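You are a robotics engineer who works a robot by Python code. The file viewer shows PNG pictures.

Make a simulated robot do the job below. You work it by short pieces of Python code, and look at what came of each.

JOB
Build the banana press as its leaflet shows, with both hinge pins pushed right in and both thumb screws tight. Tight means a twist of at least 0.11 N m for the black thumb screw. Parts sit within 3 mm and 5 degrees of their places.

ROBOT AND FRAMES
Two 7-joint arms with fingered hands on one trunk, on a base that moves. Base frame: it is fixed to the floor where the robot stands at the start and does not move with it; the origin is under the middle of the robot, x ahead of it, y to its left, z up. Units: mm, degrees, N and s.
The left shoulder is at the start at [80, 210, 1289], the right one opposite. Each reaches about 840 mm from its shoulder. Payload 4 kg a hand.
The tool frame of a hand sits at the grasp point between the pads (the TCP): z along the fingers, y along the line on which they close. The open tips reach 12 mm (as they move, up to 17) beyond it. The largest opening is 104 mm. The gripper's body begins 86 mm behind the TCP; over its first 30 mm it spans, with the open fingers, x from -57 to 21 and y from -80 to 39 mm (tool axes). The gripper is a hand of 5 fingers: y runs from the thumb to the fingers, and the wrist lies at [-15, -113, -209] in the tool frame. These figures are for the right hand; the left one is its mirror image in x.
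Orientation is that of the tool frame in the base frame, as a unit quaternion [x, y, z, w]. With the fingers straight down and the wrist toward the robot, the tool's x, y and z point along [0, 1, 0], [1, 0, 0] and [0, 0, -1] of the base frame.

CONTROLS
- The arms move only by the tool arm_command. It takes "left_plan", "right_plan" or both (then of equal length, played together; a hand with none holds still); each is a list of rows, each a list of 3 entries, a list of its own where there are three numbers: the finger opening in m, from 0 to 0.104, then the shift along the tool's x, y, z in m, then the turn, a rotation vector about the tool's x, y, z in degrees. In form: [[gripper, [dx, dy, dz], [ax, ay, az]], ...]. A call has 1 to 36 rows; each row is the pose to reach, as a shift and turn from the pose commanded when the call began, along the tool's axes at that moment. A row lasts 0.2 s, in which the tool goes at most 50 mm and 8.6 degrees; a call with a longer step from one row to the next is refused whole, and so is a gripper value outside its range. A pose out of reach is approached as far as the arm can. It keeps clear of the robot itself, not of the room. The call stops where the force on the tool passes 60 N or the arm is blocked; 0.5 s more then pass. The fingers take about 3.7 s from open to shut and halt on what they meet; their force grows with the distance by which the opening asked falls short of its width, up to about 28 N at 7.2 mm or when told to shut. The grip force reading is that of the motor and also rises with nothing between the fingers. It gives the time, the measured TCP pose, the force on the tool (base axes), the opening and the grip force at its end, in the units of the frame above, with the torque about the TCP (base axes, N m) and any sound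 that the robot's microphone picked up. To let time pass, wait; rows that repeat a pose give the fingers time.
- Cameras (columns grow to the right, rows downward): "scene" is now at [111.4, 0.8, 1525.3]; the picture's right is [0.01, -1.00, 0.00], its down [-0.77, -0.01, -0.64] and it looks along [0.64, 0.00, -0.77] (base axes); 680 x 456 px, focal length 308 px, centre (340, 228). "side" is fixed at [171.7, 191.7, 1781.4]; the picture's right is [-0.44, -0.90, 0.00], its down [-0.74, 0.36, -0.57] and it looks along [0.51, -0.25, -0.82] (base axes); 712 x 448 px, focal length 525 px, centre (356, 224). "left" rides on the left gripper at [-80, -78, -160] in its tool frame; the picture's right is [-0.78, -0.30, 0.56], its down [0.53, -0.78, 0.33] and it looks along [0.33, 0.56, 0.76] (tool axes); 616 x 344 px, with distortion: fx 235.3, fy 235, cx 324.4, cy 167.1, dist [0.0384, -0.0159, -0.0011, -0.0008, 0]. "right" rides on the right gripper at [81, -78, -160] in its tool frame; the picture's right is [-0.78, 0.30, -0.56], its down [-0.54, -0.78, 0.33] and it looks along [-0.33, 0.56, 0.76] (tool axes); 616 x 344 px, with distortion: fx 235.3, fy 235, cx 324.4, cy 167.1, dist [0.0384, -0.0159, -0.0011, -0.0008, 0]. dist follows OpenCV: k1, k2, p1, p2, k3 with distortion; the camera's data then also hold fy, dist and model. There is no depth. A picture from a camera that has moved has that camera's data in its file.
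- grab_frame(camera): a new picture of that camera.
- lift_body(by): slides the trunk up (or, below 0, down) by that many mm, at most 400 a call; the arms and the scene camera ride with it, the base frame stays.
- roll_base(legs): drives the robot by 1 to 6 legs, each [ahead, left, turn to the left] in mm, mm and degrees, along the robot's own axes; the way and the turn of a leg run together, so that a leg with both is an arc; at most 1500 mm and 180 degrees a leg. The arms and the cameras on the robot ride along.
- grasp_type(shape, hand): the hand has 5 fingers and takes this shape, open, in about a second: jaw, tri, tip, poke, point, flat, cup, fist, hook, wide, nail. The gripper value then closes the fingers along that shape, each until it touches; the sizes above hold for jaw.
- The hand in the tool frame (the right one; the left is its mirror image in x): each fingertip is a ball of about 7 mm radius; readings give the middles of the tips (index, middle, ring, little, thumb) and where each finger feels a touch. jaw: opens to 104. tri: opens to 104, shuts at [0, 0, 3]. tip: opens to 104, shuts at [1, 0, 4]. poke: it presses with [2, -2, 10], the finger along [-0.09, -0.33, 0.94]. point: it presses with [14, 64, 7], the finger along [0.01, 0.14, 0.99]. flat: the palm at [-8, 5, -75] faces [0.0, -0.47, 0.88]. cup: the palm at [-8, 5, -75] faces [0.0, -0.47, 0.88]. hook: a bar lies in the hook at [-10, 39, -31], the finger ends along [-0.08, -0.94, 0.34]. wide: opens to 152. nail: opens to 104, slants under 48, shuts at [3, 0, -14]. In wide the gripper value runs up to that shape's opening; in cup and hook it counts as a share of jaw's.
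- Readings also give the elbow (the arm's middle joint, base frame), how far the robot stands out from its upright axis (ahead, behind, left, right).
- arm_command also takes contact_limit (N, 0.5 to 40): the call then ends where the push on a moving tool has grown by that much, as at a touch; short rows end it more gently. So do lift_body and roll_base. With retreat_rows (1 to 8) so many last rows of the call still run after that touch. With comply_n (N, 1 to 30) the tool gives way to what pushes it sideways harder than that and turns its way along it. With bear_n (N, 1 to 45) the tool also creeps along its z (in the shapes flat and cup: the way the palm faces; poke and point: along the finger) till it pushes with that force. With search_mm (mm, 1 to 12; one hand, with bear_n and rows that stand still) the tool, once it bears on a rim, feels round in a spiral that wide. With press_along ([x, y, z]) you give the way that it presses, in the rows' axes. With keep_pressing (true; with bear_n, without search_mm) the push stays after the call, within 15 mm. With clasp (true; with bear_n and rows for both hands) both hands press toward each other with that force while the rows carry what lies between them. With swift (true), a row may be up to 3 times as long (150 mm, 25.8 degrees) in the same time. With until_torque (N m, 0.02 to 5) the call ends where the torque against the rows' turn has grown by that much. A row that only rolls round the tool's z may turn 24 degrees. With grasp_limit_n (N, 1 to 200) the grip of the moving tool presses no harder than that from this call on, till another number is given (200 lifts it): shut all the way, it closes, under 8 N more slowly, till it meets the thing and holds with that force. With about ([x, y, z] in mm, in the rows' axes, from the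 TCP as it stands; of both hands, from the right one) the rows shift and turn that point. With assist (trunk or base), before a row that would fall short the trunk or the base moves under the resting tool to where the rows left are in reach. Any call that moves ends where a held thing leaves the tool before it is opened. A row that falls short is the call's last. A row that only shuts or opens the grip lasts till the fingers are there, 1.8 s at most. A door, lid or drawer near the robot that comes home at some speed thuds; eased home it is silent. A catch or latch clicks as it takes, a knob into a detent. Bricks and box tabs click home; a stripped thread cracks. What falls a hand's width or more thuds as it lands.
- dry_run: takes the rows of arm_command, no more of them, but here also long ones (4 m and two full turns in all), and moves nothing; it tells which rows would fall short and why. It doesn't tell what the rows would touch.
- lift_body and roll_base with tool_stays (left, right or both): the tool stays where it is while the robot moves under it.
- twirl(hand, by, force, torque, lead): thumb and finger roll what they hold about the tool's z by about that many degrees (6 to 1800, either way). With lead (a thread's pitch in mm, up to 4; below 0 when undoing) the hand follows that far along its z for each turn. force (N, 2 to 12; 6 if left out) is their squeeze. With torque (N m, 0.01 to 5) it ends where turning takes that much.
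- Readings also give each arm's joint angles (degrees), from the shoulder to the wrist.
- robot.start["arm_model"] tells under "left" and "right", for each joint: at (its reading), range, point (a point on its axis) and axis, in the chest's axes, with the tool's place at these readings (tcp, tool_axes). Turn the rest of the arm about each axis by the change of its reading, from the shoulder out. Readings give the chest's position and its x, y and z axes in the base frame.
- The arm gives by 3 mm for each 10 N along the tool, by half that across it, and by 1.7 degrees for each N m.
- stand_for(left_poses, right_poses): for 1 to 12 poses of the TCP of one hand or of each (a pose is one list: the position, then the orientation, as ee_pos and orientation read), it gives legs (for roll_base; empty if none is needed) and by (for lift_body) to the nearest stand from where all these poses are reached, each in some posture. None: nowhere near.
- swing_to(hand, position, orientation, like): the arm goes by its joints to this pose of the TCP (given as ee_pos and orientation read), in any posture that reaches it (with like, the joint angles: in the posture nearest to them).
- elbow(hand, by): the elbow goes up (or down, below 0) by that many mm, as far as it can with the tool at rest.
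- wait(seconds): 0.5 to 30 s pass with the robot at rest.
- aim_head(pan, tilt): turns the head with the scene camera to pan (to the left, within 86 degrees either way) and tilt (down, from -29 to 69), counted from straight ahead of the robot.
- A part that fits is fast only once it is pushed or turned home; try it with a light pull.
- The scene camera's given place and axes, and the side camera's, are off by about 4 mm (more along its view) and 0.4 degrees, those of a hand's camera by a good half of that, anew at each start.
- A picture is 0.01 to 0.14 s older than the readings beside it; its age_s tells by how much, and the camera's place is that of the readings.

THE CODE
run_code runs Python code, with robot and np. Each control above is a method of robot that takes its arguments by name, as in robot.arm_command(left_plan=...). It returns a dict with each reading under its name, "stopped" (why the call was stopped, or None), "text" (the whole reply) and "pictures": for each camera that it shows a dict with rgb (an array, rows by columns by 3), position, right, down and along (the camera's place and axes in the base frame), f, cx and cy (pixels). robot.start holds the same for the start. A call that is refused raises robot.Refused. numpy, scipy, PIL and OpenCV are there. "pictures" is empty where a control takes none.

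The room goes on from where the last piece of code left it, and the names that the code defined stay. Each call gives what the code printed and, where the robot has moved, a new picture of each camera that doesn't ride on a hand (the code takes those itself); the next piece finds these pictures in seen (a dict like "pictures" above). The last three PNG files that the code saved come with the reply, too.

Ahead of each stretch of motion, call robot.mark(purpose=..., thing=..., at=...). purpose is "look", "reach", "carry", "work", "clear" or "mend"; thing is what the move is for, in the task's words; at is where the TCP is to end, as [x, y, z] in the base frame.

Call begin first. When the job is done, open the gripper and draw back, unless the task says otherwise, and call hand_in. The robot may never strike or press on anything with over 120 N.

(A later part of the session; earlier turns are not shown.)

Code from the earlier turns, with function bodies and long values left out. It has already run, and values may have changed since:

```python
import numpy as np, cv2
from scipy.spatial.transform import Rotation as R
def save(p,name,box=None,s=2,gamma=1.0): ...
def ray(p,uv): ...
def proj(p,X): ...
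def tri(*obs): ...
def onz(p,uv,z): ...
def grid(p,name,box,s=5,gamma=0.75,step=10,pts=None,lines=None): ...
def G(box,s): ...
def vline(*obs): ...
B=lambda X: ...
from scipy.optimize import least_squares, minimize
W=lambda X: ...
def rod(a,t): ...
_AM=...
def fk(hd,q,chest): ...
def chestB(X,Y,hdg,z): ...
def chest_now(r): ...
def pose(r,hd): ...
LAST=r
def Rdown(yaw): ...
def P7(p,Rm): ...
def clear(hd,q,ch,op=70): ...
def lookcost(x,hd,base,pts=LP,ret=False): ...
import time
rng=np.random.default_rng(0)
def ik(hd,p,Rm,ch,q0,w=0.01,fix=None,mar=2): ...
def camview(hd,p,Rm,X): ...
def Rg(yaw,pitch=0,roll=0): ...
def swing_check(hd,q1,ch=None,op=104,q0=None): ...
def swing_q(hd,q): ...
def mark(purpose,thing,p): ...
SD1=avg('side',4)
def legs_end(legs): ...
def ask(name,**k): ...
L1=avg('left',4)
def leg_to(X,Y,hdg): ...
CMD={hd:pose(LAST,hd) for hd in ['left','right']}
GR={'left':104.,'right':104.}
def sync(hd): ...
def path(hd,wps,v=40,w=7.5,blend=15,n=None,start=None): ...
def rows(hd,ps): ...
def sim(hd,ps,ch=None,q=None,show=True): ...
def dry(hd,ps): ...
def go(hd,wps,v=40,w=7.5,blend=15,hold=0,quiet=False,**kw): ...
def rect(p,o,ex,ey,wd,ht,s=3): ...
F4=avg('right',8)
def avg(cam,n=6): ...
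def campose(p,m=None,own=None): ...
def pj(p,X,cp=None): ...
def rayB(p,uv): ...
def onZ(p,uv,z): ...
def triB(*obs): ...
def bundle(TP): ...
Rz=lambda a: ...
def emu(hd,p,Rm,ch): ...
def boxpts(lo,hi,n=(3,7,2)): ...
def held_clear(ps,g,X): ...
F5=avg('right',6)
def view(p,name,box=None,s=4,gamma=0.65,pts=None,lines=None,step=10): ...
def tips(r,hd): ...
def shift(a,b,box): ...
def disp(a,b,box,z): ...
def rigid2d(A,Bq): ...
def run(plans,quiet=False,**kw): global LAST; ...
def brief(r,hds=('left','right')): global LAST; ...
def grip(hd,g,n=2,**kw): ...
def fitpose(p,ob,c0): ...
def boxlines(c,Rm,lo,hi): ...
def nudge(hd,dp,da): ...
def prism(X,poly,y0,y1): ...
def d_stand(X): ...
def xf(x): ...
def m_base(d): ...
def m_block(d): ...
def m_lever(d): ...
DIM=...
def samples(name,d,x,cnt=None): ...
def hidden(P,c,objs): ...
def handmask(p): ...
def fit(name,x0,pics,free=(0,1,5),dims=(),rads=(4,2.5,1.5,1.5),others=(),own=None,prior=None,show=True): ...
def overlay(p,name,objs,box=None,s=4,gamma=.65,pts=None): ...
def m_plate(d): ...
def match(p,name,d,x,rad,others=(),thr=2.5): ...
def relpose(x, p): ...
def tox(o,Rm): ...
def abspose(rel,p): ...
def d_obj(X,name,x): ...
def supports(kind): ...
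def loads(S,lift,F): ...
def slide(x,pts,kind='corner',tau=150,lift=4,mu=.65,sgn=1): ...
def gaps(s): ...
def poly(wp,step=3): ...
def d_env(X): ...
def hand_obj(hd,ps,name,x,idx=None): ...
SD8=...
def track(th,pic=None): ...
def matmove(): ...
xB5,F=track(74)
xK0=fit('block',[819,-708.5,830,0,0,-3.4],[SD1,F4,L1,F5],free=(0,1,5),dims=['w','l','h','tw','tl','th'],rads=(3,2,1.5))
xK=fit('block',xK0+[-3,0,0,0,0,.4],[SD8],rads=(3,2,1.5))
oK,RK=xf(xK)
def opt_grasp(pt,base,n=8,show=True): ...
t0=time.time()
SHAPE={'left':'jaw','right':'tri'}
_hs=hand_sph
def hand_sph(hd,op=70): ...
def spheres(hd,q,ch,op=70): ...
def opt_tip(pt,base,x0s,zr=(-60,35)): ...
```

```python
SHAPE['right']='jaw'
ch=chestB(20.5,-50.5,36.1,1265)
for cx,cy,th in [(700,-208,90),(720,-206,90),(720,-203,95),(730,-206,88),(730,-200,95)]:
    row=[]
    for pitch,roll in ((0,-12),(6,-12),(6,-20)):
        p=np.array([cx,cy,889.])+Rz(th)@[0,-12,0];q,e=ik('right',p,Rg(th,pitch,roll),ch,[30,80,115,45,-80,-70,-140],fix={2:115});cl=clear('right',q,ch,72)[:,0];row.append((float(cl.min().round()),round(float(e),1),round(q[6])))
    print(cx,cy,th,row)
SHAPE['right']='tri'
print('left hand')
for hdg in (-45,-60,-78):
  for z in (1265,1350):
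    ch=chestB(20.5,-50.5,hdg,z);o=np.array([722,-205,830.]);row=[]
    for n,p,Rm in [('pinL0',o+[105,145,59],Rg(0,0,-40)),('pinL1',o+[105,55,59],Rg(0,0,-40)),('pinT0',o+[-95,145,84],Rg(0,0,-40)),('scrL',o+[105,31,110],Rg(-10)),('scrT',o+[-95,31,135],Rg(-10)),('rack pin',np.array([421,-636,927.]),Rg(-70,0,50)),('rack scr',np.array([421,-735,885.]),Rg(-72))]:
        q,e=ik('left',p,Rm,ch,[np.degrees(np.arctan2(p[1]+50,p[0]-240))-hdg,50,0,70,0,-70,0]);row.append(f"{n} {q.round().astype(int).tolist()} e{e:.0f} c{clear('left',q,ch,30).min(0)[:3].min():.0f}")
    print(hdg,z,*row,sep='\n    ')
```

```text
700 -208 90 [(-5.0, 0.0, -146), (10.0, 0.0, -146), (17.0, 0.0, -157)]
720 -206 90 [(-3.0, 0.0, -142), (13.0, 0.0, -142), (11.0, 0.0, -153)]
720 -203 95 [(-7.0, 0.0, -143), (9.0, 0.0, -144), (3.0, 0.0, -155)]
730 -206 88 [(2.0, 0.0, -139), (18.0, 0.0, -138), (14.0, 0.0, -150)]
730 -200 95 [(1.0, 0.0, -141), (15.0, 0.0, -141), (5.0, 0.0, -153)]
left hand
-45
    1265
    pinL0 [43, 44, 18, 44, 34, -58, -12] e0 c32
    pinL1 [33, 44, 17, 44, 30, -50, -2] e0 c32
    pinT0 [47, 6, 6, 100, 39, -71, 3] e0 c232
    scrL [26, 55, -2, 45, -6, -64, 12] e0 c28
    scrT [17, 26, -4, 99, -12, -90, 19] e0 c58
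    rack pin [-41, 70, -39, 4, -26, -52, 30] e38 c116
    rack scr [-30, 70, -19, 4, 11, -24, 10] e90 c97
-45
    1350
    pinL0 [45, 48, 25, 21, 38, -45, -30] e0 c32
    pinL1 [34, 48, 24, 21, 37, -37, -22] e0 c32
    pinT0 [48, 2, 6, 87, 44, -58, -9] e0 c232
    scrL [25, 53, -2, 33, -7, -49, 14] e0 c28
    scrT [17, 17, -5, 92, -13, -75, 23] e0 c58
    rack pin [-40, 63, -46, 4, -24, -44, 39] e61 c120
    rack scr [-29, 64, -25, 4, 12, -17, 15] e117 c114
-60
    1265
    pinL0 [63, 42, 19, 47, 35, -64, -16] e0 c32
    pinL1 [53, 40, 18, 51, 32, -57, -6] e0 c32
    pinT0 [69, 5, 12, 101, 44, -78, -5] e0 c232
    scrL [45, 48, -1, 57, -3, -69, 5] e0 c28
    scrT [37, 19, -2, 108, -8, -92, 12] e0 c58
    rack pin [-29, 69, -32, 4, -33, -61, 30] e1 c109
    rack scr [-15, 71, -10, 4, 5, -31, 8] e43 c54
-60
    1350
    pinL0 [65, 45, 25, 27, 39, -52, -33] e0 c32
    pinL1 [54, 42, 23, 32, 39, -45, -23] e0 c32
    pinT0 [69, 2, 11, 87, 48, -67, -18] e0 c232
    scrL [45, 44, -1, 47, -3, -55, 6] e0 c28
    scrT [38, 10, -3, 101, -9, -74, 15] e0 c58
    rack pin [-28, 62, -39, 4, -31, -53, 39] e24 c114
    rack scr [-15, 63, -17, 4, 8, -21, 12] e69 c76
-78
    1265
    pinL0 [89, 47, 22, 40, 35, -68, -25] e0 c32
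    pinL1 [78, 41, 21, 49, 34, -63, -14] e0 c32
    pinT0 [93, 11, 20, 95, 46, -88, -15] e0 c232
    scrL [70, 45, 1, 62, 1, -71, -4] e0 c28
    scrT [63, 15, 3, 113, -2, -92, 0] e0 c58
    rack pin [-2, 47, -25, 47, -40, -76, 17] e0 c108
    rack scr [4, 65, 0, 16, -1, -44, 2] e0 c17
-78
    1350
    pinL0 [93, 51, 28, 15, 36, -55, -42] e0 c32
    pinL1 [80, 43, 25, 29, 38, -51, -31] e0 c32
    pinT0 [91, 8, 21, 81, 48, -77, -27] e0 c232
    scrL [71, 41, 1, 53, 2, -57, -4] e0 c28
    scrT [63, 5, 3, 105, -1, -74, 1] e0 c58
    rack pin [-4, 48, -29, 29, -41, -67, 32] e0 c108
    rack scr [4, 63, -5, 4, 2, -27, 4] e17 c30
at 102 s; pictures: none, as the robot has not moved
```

```python
ch=chestB(20.5,-50.5,-78,1265)
for roll in (0,-12,-24):
  for pitch in (0,6):
    row=[]
    for n,p,Rm,q0_ in [('pick',np.array([815,-385,848.]),Rg(0,pitch,roll),[60,75,-70,35,30,-40,60]),('pl700',np.array([712,-208,889.]),Rg(90,pitch,roll),[70,75,-70,55,0,-70,120]),('pl720',np.array([732,-206,889.]),Rg(90,pitch,roll),[70,75,-70,55,0,-70,120])]:
        for q3 in (-80,80):
            q0_[2]=q3;q0_[4]=-q3*.5;q,e=ik('left',p,Rm,ch,q0_,fix={2:q3});row.append(f"{n}/{q3}: e{e:.0f} c{clear('left',q,ch,72).min(0)[0]:.0f} q7 {q[6]:.0f}")
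    print(roll,pitch,row)
xB5[[2,3,4]]=[830,0,0]
o,Rm=xf(xB5);gT=(o+Rm@[30.5,-105.2,66],Rg(xB5[5]-90,0,0))
nudge('right',[-.6,-2.5,2],[0,-.2,.3])
ps=path('right',[(CMD['right'][0]+[0,-4,42],None),(gT[0]+[-30,6,62],gT[1],58),(gT[0]+[0,0,38],None),gT],v=30);Q,cm,_=sim('right',ps);print(hand_obj('right',ps,'base',xB5));x=dry('right',ps)
```

```text
0 0 ['pick/-80: e0 c14 q7 61', 'pick/80: e0 c-37 q7 33', 'pl700/-80: e0 c52 q7 137', 'pl700/80: e0 c-18 q7 101', 'pl720/-80: e0 c65 q7 134', 'pl720/80: e0 c-10 q7 104']
0 6 ['pick/-80: e0 c13 q7 48', 'pick/80: e0 c-22 q7 37', 'pl700/-80: e0 c58 q7 138', 'pl700/80: e0 c-9 q7 96', 'pl720/-80: e0 c66 q7 134', 'pl720/80: e0 c-2 q7 98']
-12 0 ['pick/-80: e0 c33 q7 64', 'pick/80: e0 c-31 q7 13', 'pl700/-80: e0 c21 q7 148', 'pl700/80: e0 c-36 q7 105', 'pl720/-80: e0 c37 q7 145', 'pl720/80: e0 c-32 q7 107']
-12 6 ['pick/-80: e0 c42 q7 53', 'pick/80: e0 c-24 q7 17', 'pl700/-80: e0 c29 q7 148', 'pl700/80: e0 c-24 q7 100', 'pl720/-80: e0 c47 q7 146', 'pl720/80: e0 c-20 q7 101']
-24 0 ['pick/-80: e0 c40 q7 63', 'pick/80: e0 c-4 q7 -4', 'pl700/-80: e0 c-21 q7 156', 'pl700/80: e0 c-31 q7 112', 'pl720/-80: e0 c-4 q7 154', 'pl720/80: e0 c-33 q7 113']
-24 6 ['pick/-80: e0 c42 q7 53', 'pick/80: e0 c-3 q7 2', 'pl700/-80: e0 c-13 q7 157', 'pl700/80: e0 c-24 q7 107', 'pl720/-80: e0 c4 q7 155', 'pl720/80: e0 c-24 q7 108']
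sim rows 11 err 0.1 clear(stand,wall,rwall,bench) [ 29.  52. 505.  53.] q end [ 15.  57.  65.  57. -39. -54. -18.]
[ 9. 15. 14. 15. 33. 44. 33. 29. 16. 10. 10.]
dry: every row is in reach
right fingertips at the last pose, as now bent (base frame): [[810.0, 317.0, 889.0], [817.0, 302.0, 889.0], [784.0, 270.0, 949.0], [788.0, 260.0, 955.0], [748.0, 282.0, 890.0]]
at 102 s; pictures: scene, side
```

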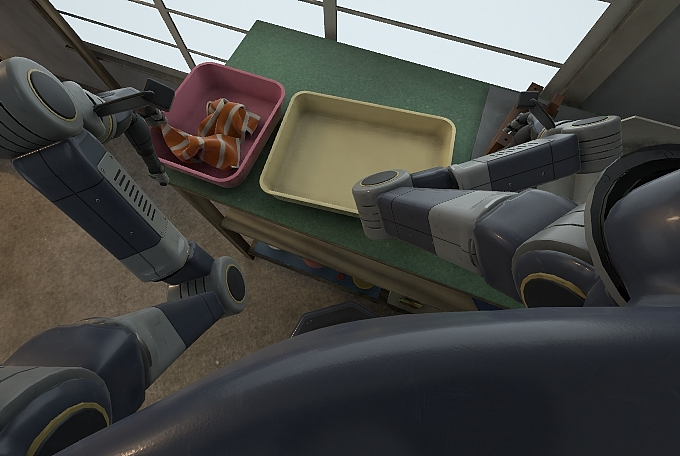

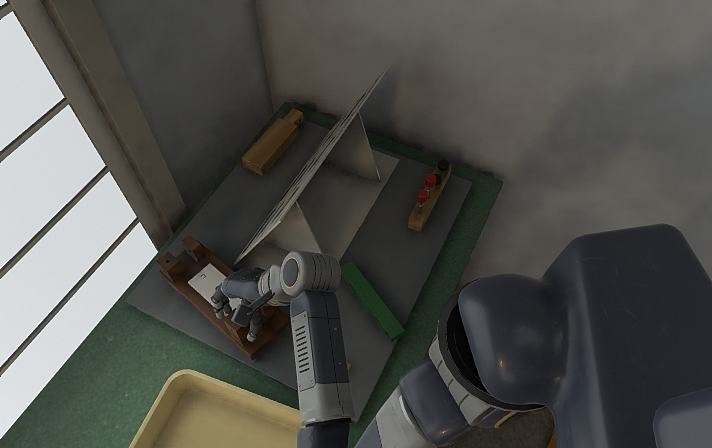

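```python
mark('reach','press base',gT[0])
ps=path('right',[(CMD['right'][0]+[0,-4,42],None),(gT[0]+[-30,6,62],gT[1],58),(gT[0]+[0,0,38],None),gT],v=26,blend=10)
r=run({'right':ps})
r=grip('right',0,1)
mark('carry','press base',[807,-178,896])
r=go('right',[(gT[0]+[0,1,7],None),([805,-208,903],Rg(-6)),([807,-174,902],Rg(0.5)),([807,-177,896],Rg(0))],v=7,w=3,blend=3)
mark('clear','press base',[807,-178,940])
r=grip('right',56,1)
F24=avg('right',4);SD9=avg('side',4)
p,_=pose(LAST,'right');best=None
for th in (86,88,90,92):
    x=fit('base',np.r_[p[:2]-Rz(th)[:2,:2]@[30.5,-105.2],830,0,0,th],[F24],rads=(6,4,2),show=False);sc_=match(F24,'base',DIM['base'],x,1.)[3].sum()
    if best is None or sc_>best[0]: best=(sc_,x)
xB=fit('base',best[1],[F24,SD9],rads=(2,1.5));overlay(F24,'a.png',[('base',xB)],None,2.2);matmove()
```

```text
off right [ 2.2  0.9 -4.4] [0.1 0.  0.1]
t 105.0 stopped: None | chest [  21.   -50.6 1265.8] 36.1
  right [ 801.4 -238.6  891.6] F [0.1 0.1 0.3] T [-0.01 -0.    0.02] op 56.9 gf 0.0 q [ 15.  56.  65.  57. -38. -54. -18.] elb [ 429.  -71. 1094.]
  off right [ 1.2  1.2 -3. ] [0.1 0.  0.1]
t 107.0 stopped: None | chest [  20.6  -50.5 1265.8] 36.1
  right [ 800.4 -238.3  893. ] F [-1.2  0.4  1.1] T [-0.01 -0.    0.02] op 24.5 gf 28.4 q [ 15.  56.  65.  57. -38. -54. -18.] elb [ 423.  -74. 1092.]
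   right_mean force : [-0.17  0.09 -0.04]
   right_touch : [[7.7, 14.0, 4.2], [-8.5, 15.1, 3.0], None, None, [0.1, -19.2, 2.9]]
  off right [ 0.2  1.8 -2.8] [-0.   0.4  0.4]
t 109.9 stopped: None | chest [  22.3  -51.9 1265.8] 36.1
  right [ 807.2 -175.2  893.2] F [-2.3  0.3 -8.4] T [ 0.02  0.01 -0.01] op 22.2 gf 28.2 q [ 12.  56.  63.  56. -31. -57. -29.] elb [ 423.  -61. 1089.]
   right_touch : [[7.9, 15.9, 4.3], [-9.4, 14.4, 4.0], None, None, [-0.2, -19.4, 2.7]]
  off right [-0.9  0.3 -3.4] [0.1 0.2 0.2]
t 111.8 stopped: None | chest [  20.   -50.5 1265.8] 36.1
  right [ 806.1 -176.7  892.6] F [ 0.   0.9 -1.1] T [ 0.01  0.01 -0.01] op 55.2 gf 0.1 q [ 12.  56.  62.  56. -31. -56. -28.] elb [ 423.  -61. 1089.]
   right_mean force : [-0.45 -0.2  -1.64]
base [ 700.9  -209.16  830.      0.      0.     90.13] +- [0.68 0.68 0.12] n [112, 640] rms 0.42 {}
rack 0.946 [-0.17  0.12] [ 423. -648.  860.] [0.2 0.5 0. ]
stand foot 0.978 [0.05 0.26] [ 537. -333.  830.] [-0.4  0.5  0. ]
mat NR 0.968 [-0.11 -0.  ] [ 351. -740.  828.] [ 0.2  0.1 -0. ]
at 112 s; pictures: scene, side, a.png
```

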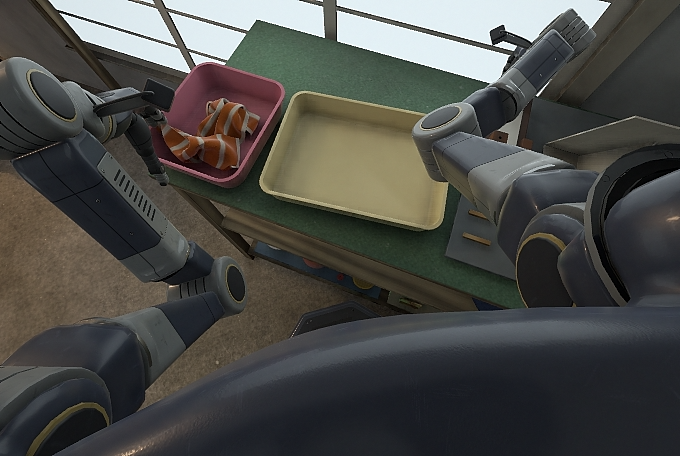

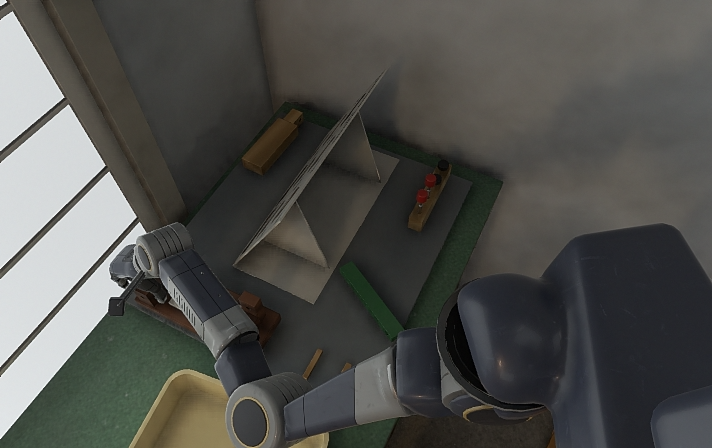

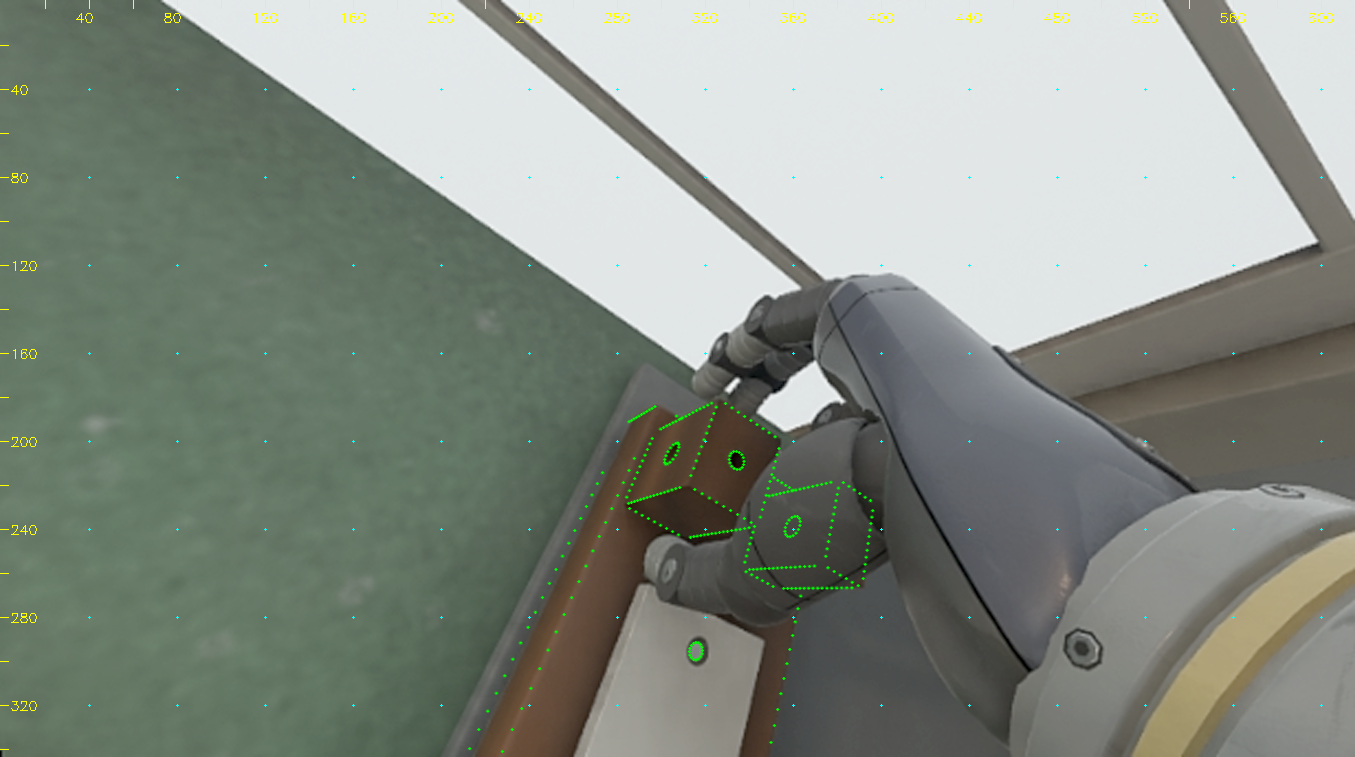

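```python
nudge('right',[0.3,.8,-3.3],[.1,.1,.15])
mark('clear','press base',[800,-200,985])
r=go('right',[(CMD['right'][0]+[0,0,40],None),([790,-215,1000],Rg(-8,3))],v=30)
r=robot.grasp_type(shape='point',hand='right');brief(r,['right']);print(r['right_fingertips']);SHAPE['right']='point';GR['right']=104
F25=avg('right',3);view(F25,'a.png',None,2.2,step=20,pts=tips(LAST,'right'))
c,Rc=chest_now(LAST);BASE=(c[0],c[1],36.1)
tipK=oK+RK@[-6,DIM['block']['l']-11,36.5]
o=opt_tip(tipK,BASE,[[60,78,130,20,-140,-30,15,0,0]],zr=(0,.2))
pK,RKt,_=fk('right',o[0][:7],chestB(*BASE,1265.5))
qpre,e=ik('right',pK+[-4,4,75],RKt,chest_now(LAST),o[0][:7],fix={2:143});print(qpre.round(),e,swing_check('right',qpre),clear('right',qpre,chest_now(LAST)).min(0))
```

```text
off right [-1.3 -0.4 -0.6] [-0.2 -0.3 -0.5]
t 113.3 stopped: None | chest [  20.   -50.6 1265.3] 36.1
  right [ 788.7 -215.4  999.4] F [-0.2  0.4 -0.2] T [0.01 0.   0.01] op 55.2 gf 0.0 q [ 13.  65.  59.  66. -40. -73. -23.] elb [ 443.  -52. 1129.]
t 114.9 stopped: None | chest [  20.   -50.6 1265.4] 36.1
  right [ 788.7 -215.2  999.1] F [ 0.3  0.  -0.1] T [-0.03 -0.   -0.01] op 0.0 gf 0.0 q [ 13.  65.  59.  66. -40. -73. -23.] elb [ 443.  -54. 1128.]
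[[14.3, 67.5, -1.6], [-10.4, -7.3, -55.2], [-25.1, -10.3, -60.0], [-37.9, -11.1, -62.3], [17.8, 33.4, -27.6]]
[ 819. -565.  866.] clear 16.1 q [  62.   78.  142.   14. -154.  -34.   17.] z 1265 elbow [ 479. -293. 1219.] wrist [ 691. -460. 1086.] y [ 0.72 -0.69 -0.05] z [-0.09 -0.02 -1.  ]
[  57.   92.  143.   32. -149.  -34.    8.] 0.0025462467087065837 [  6.  57. 220.  29.] [ 79.133  79.481 220.159 105.001]
at 115 s; pictures: scene, side, a.png
```

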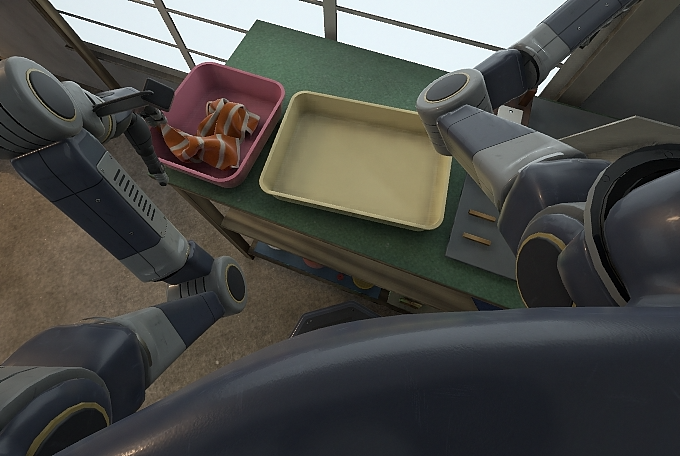

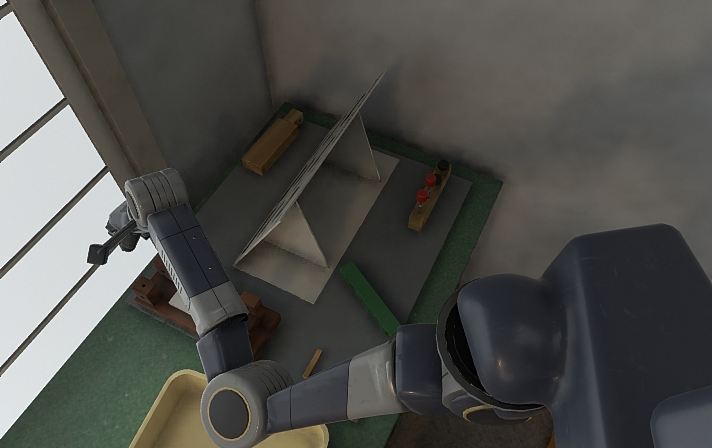

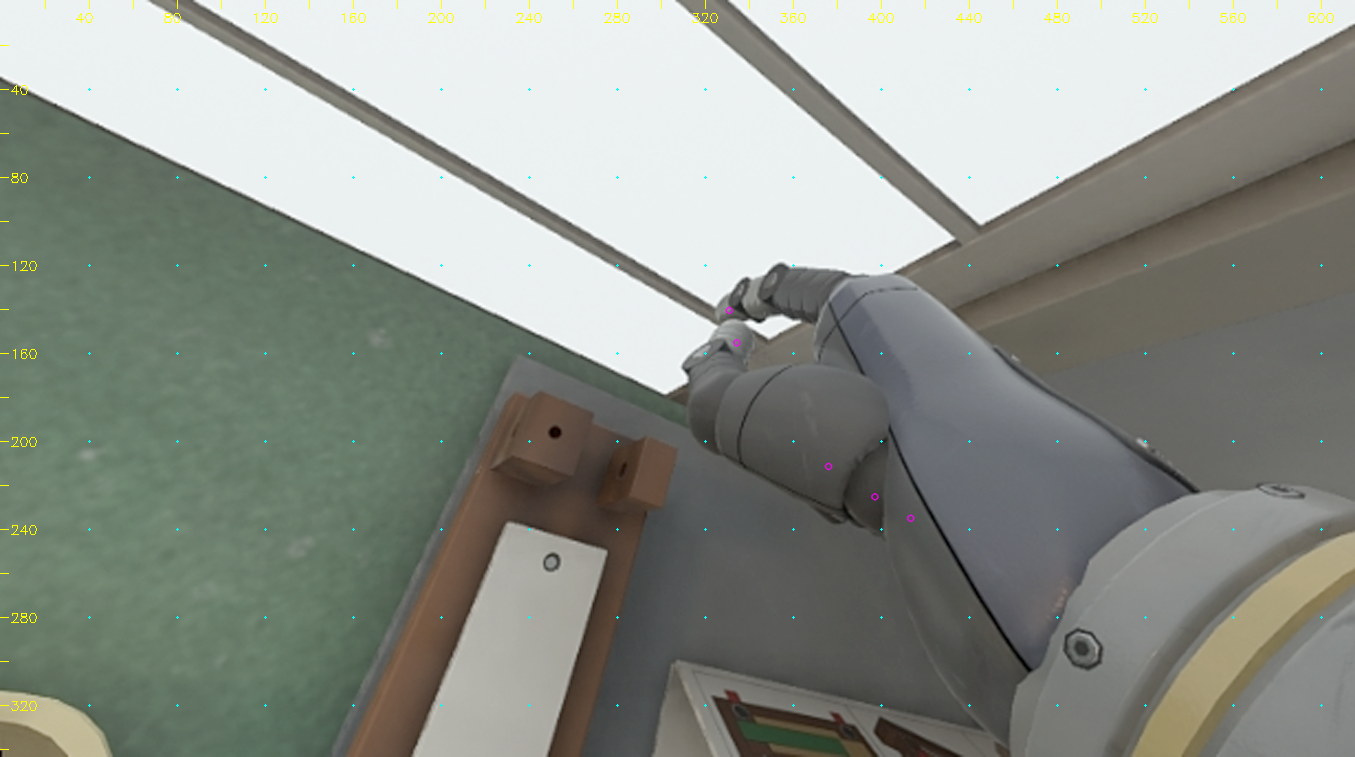

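```python
def hand_sph(hd,op=70):
    S=_hs('right',op);sh=SHAPE[hd]
    if sh in('tri','tip','point'):
        S[2]=[-25,-7,-55,9];S[3]=[-38,-7,-60,9];S[9]=[-40,14,-43,13]
    if sh in('tip','point'): S[1]=[-9,-7,-52,9];S[8]=[-14,16,-42,13]
    if sh=='point': S[0]=[14.3,66.5,-1,7];S[7]=[12,57,-38,10];S[4]=[18,33,-28,9];S[5]=[18,-5,-45,14];S[10]=[8,32,-75,18];S[6]=[8,-35,-70,18]
    if hd=='left': S[:,0]*=-1
    return S
TIP=np.array([14.3,66.5,-1])
tipK=oK+RK@[-7,DIM['block']['l']-10,36.5]
o=opt_tip(tipK,BASE,[[60,78,130,20,-140,-30,15,0,0]],zr=(0,.2))
pK,RKt,_=fk('right',o[0][:7],chestB(*BASE,1265.5))
qmid,e=ik('right',np.array([775,-350,1020.]),RKt,chest_now(LAST),[35,100,143,60,-140,-35,8],fix={2:146},mar=1);sw=swing_check('right',qmid);print(qmid.round(),e,sw)
q0=np.array(LAST['right_joint angles']);print([fk('right',q0+t*(qmid-q0),chest_now(LAST))[0].round().tolist() for t in (.25,.5,.75)])
ps=path('right',[(pK+[-4,4,60],RKt),(pK,RKt)],start=(np.array([775,-350,1020.]),RKt));Q,cm,_=sim('right',ps,q=qmid);print(Q.round(),cm[:,0].round())
```

```text
[ 818. -564.  866.] clear 19.0 q [  62.   79.  142.   15. -153.  -36.   17.] z 1265 elbow [ 480. -292. 1221.] wrist [ 692. -459. 1090.] y [ 0.71 -0.7  -0.08] z [-0.11 -0.   -0.99]
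[  32.  110.  144.   55. -163.  -35.   28.] 0.07464831382297593 [ 50.  54. 365. 111.]
[[748.0, -328.0, 982.0], [712.0, -373.0, 965.0], [717.0, -374.0, 972.0]]
sim rows 8 err 0.1 clear(stand,wall,rwall,bench) [ 20.  64. 219.  30.] q end [  62.   79.  144.   15. -156.  -36.   17.]
[[  35.  109.  145.   55. -163.  -34.   27.]
 [  39.  106.  146.   52. -162.  -33.   23.]
 [  44.  103.  146.   48. -159.  -32.   19.]
 [  48.   99.  146.   44. -156.  -32.   15.]
 [  53.   95.  146.   37. -155.  -33.   12.]
 [  58.   90.  146.   29. -154.  -34.   12.]
 [  60.   83.  145.   21. -155.  -35.   15.]
 [  62.   79.  144.   15. -156.  -36.   17.]] [129. 118. 107.  96.  85.  66.  37.  20.]
at 115 s; pictures: none, as the robot has not moved
```

```python
qmid=np.array([32,109,144,52,-152,-38,14.]);print(fk('right',qmid,chest_now(LAST))[0],swing_check('right',qmid))
mark('reach','wooden press block',pK)
r=swing_q('right',qmid);sync('right')
ps=path('right',[(pK+[-4,4,55],RKt)]);Q,cm,_=sim('right',ps+path('right',[(pK,RKt)],start=ps[-1][:2]));print(Q.round(),cm[:,0].round());x=dry('right',ps)
```

```text
[ 790.68  -314.124 1019.086] [ 64.  42. 387. 103.]
t 118.1 stopped: None | chest [  20.1  -51.  1265.8] 36.1
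  right [ 790.9 -314.4 1018.6] F [ 0.3 -0.6  0.5] T [ 0.   -0.03  0.  ] op 0.0 gf 0.0 q [  30.  108.  138.   53. -143.  -39.   10.] elb [ 484. -129. 1371.]
sim rows 9 err 0.2 clear(stand,wall,rwall,bench) [ 17.  45. 219.  30.] q end [  61.   78.  134.   16. -144.  -36.   15.]
[[  31.  106.  138.   52. -143.  -38.    9.]
 [  35.  104.  138.   50. -142.  -36.    8.]
 [  40.  101.  139.   48. -142.  -35.    6.]
 [  44.   98.  139.   45. -141.  -34.    6.]
 [  48.   95.  139.   40. -141.  -34.    6.]
 [  53.   91.  138.   34. -141.  -35.    7.]
 [  56.   89.  137.   30. -142.  -35.    8.]
 [  58.   84.  136.   24. -142.  -35.   11.]
 [  61.   78.  134.   16. -144.  -36.   15.]] [146. 133. 119. 106.  92.  75.  66.  43.  17.]
dry: every row is in reach
right fingertips at the last pose, as now bent (base frame): [[982.0, 50.0, 921.0], [915.0, 39.0, 985.0], [912.0, 24.0, 992.0], [910.0, 13.0, 997.0], [953.0, 59.0, 950.0]]
at 118 s; pictures: scene, side
```

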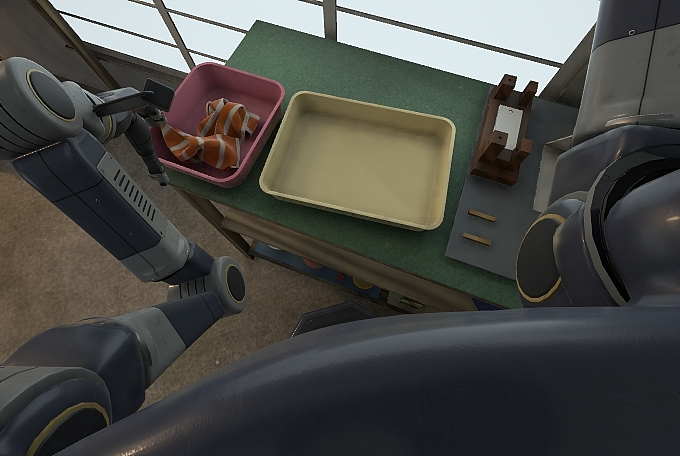

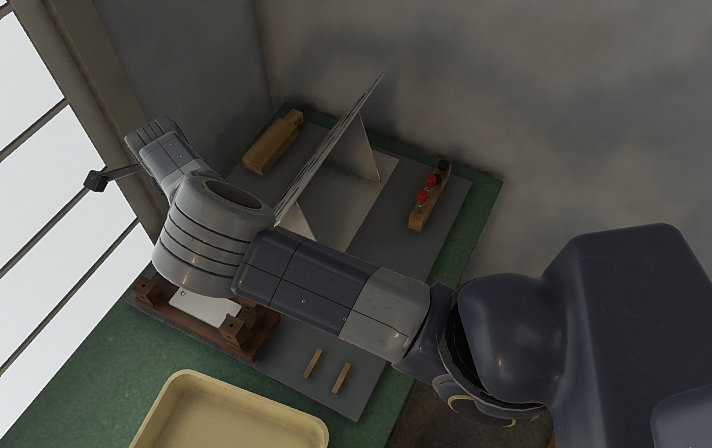

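```python
SC10=avg('scene',4);SD10=avg('side',4)
ps=path('right',[(pK+[-8,10,60],RKt),(pK+[-1,1,24],RKt)],v=35)
r=run({'right':ps})
F26=avg('right',4);F26['mask']=[[[305,160],[322,130],[352,115],[400,115],[400,250],[312,205]]]
xK1=fit('block',xK,[F26],rads=(4,2.5,1.5))
overlay(F26,'a.png',[('block',xK1)],(240,60,460,260),5,pts=tips(LAST,'right'));print(tips(LAST,'right')[0])
ps=path('right',[(pK+[0,0,-8],RKt)],v=8);Q,cm,_=sim('right',ps);print(cm[:,0]);x=dry('right',ps)
```

```text
off right [ 0.3  2.5 -2.6] [ 0.  -0.  -0.1]
t 120.5 stopped: None | chest [  21.   -52.2 1265.9] 36.1
  right [ 759.8 -523.9  893.6] F [-0.5 -0.5  0.1] T [-0.02 -0.01 -0.01] op 0.0 gf 0.1 q [  56.   81.  119.   24. -122.  -38.    6.] elb [ 489. -255. 1223.]
block [ 816.44 -708.28  830.      0.      0.     -2.61] +- [1.5  0.28 0.64] n [59] rms 0.21 {}
[ 814.985 -557.589  888.095]
sim rows 6 err 0.1 clear(stand,wall,rwall,bench) [  2.  77. 219.  22.] q end [  60.   75.  116.   14. -124.  -38.   13.]
[29.856 23.925 17.911 11.799  5.574  2.389]
dry: every row is in reach
right fingertips at the last pose, as now bent (base frame): [[988.0, 49.0, 858.0], [921.0, 38.0, 922.0], [918.0, 24.0, 929.0], [915.0, 12.0, 934.0], [959.0, 58.0, 887.0]]
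at 121 s; pictures: scene, side, a.png
```

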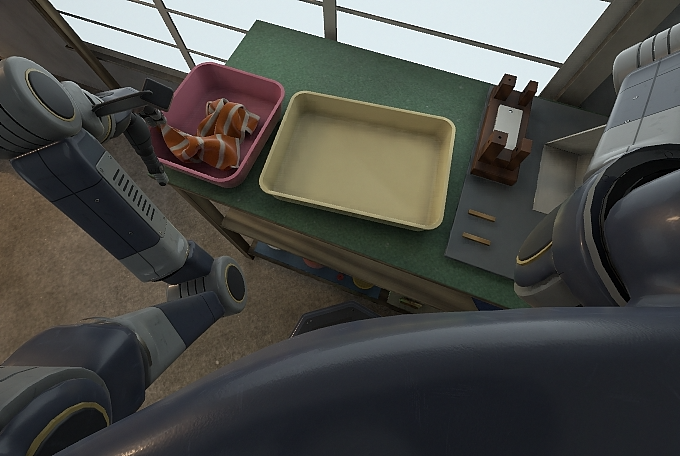

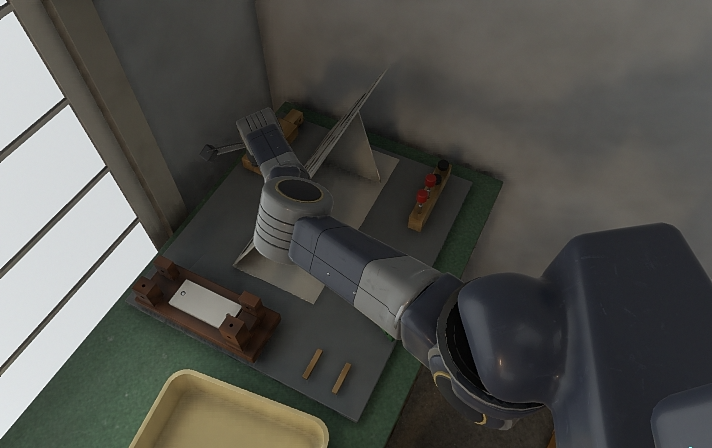

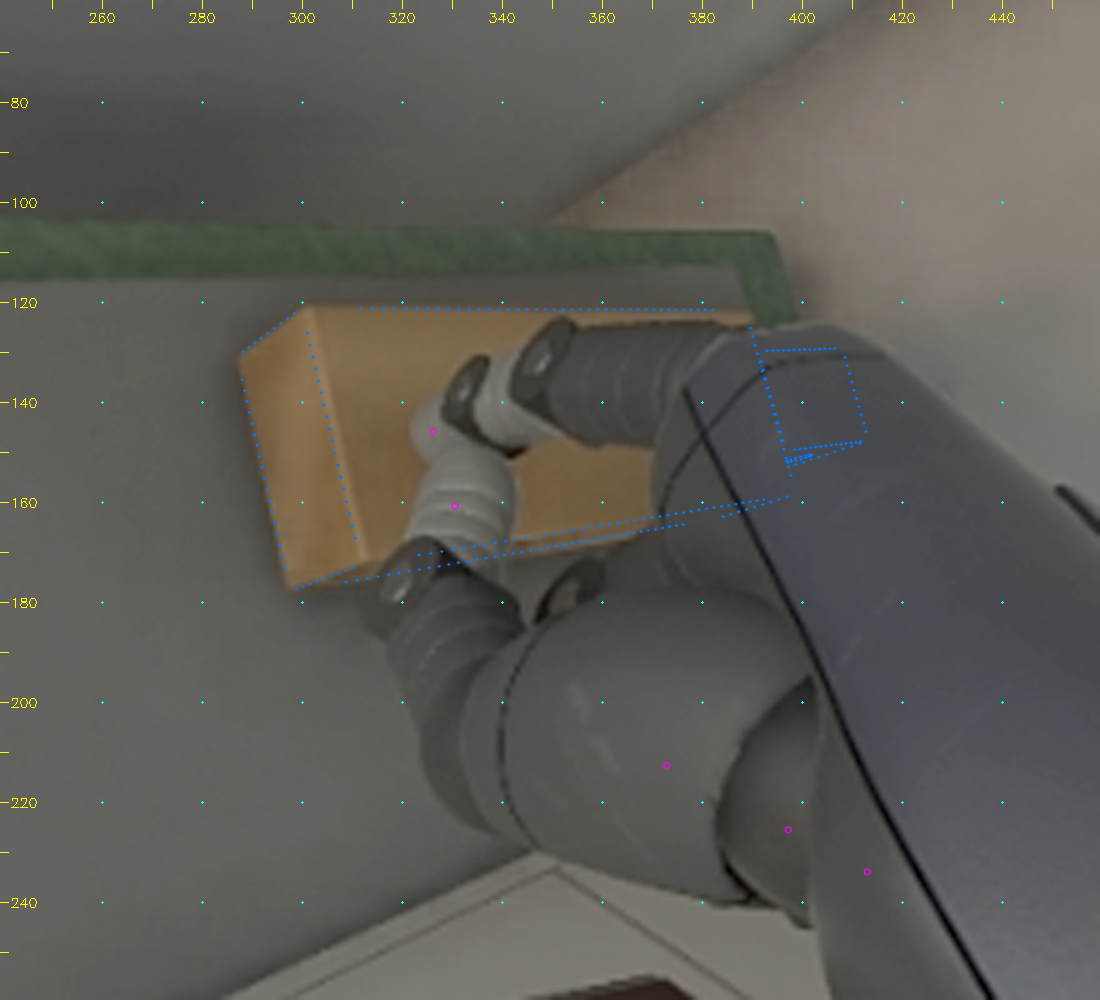

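```python
print(LAST['right_fingertips'])
r=robot.elbow(hand='right',by=18);brief(r,['right']);print(r['right_fingertips'])
nudge('right',[.3,2,-2],[0,0,0])
TIP=np.array([14,61.5,.5])
oK,RK=xf((xK+xK1)/2);tipK=oK+RK@[-8,DIM['block']['l']-10,36]
pK=tipK-RKt@TIP
ps=path('right',[(pK+[0,0,8],RKt),(pK+[0,0,-6],RKt)],v=4,blend=3);Q,cm,_=sim('right',ps);print(cm[:,0].round());x=dry('right',ps)
if cm[-3,0]>8:
    r=run({'right':ps},contact_limit=2.5);print(tips(r,'right')[0])
    F27=avg('right',3);F27['mask']=F26['mask'];overlay(F27,'a.png',[('block',xK1)],(240,60,460,260),5,pts=tips(LAST,'right'))
```

```text
[[14.7, 63.2, -0.5], [-9.5, -7.3, -57.2], [-25.7, -9.0, -63.0], [-36.5, -9.9, -66.5], [17.0, 30.8, -26.9]]
t 121.3 stopped: None | chest [  21.   -52.6 1266.2] 36.1
  right [ 760.4 -523.9  894. ] F [0.4 0.2 0.3] T [ 0.02 -0.01  0.01] op 0.0 gf 0.0 q [  57.   83.  132.   24. -138.  -36.   10.] elb [ 492. -269. 1242.]
[[14.7, 63.2, -0.5], [-9.5, -7.3, -57.2], [-25.7, -9.0, -63.0], [-36.5, -9.9, -66.5], [17.0, 30.8, -26.9]]
sim rows 9 err 0.0 clear(stand,wall,rwall,bench) [  7.  75. 215.  24.] q end [  62.   76.  129.   11. -140.  -38.   16.]
[37. 33. 29. 25. 21. 17. 13.  9.  7.]
dry: every row is in reach
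right fingertips at the last pose, as now bent (base frame): [[993.0, 46.0, 862.0], [926.0, 34.0, 926.0], [922.0, 20.0, 934.0], [920.0, 9.0, 938.0], [964.0, 55.0, 891.0]]
  off right [ 0.9 -2.3 10.1] [ 0.  -0.  -0.1]
t 123.5 stopped: stopped in row 8 (right hand): the force on the tool changed by as much as was asked; the commanded pose now lies on the row's line, as far along as the tool got | chest [  21.6  -53.6 1266. ] 36.1
  right [ 763.4 -533.4  876.4] F [ 0.3 -0.5  0.6] T [-0.01 -0.03  0.01] op 95.7 gf 0.1 q [  60.   77.  119.   15. -126.  -38.   12.] elb [ 484. -279. 1209.]
   right_touch : [[14.7, 63.8, 6.2], None, None, None, None]
   stopped in row 8 (right hand) : the force on the tool changed by as much as was asked; the commanded pose now lies on the row's line, as far along as the tool got
[ 818.537 -567.102  870.895]
at 124 s; pictures: scene, side, a.png
```

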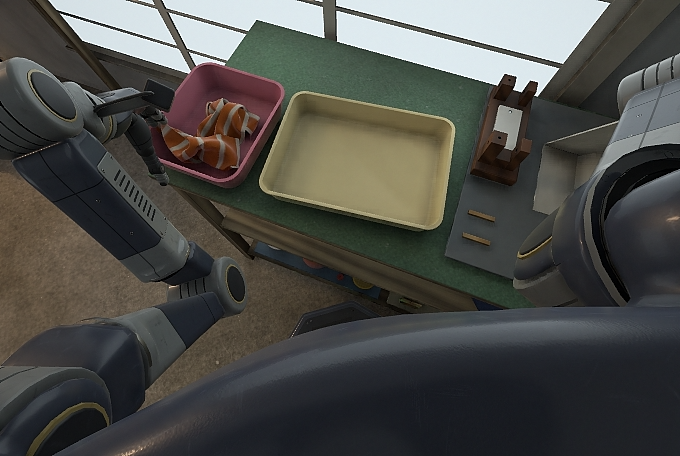

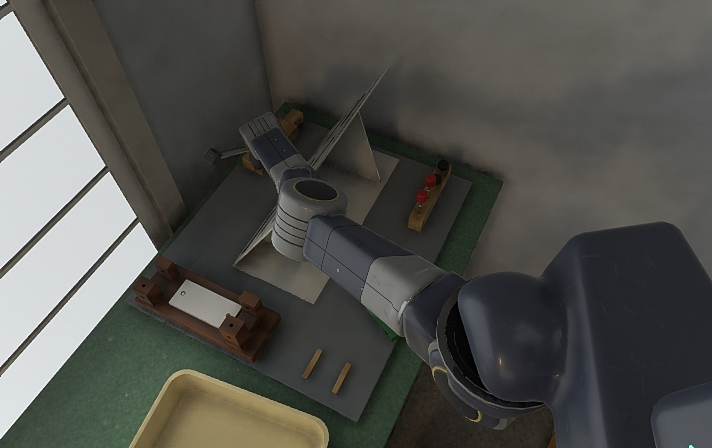

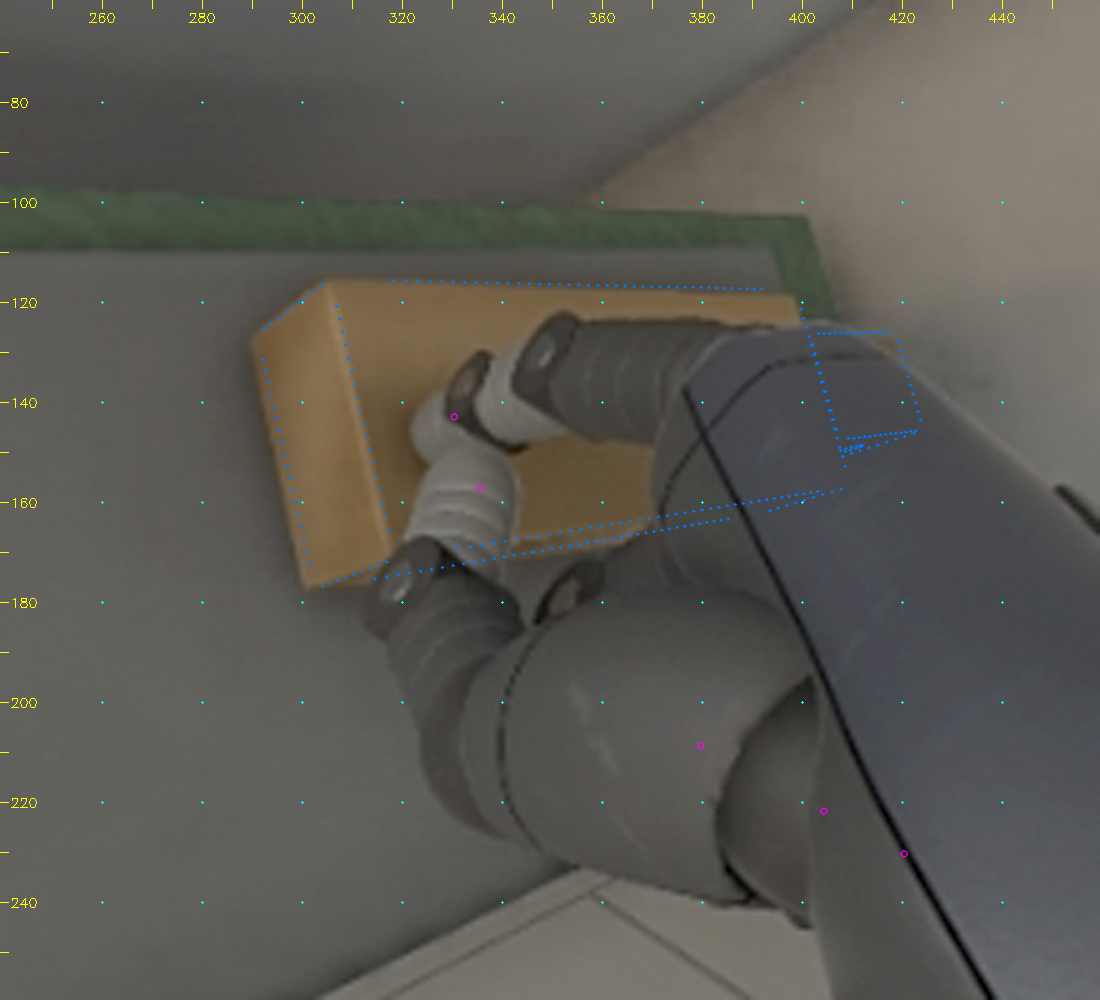

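```python
def along(hd,v): return [float(a) for a in CMD[hd][1].T@np.array(v,float)]
p0,R0c=CMD['right'];t0_=p0+R0c@TIP
R1=R.from_rotvec(np.radians([-2,2.5,0])).as_matrix()@R0c;t1=t0_+[-1,45,0]
ps=[(p0,R0c,104)]*2+path('right',[(t1-R1@TIP,R1)],v=6)
for q3 in (119,100):
    print([float(clear('right',ik('right',p,Rm,chest_now(LAST),LAST['right_joint angles'],fix={2:q3})[0],chest_now(LAST)).min(0)[0].round()) for p,Rm,_ in ps[::2]])
mark('work','wooden press block',ps[-1][0])
r=run({'right':ps},bear_n=7,press_along=along('right',[0,0,-1]));print(tips(r,'right')[0])
F28=avg('right',3);F28['mask']=F26['mask'];overlay(F28,'a.png',[('block',xK1+[0,42,0,0,0,0])],(240,60,460,260),5,pts=tips(LAST,'right'))
```

```text
[13.0, 14.0, 17.0, 20.0, 22.0, 24.0]
[4.0, 4.0, 6.0, 7.0, 8.0, 10.0]
  off right [ -3.4   1.2 -13.7] [ 0.2  0.3 -0. ]
t 126.2 stopped: None | chest [  21.6  -53.4 1266. ] 36.1
  right [ 759.3 -487.   863.9] F [ 0.3 -0.4 -1. ] T [-0.02  0.02 -0.03] op 95.7 gf 0.1 q [  50.   77.  116.   25. -125.  -37.   14.] elb [ 496. -229. 1207.]
[ 812.895 -521.423  856.329]
at 126 s; pictures: scene, side, a.png
```

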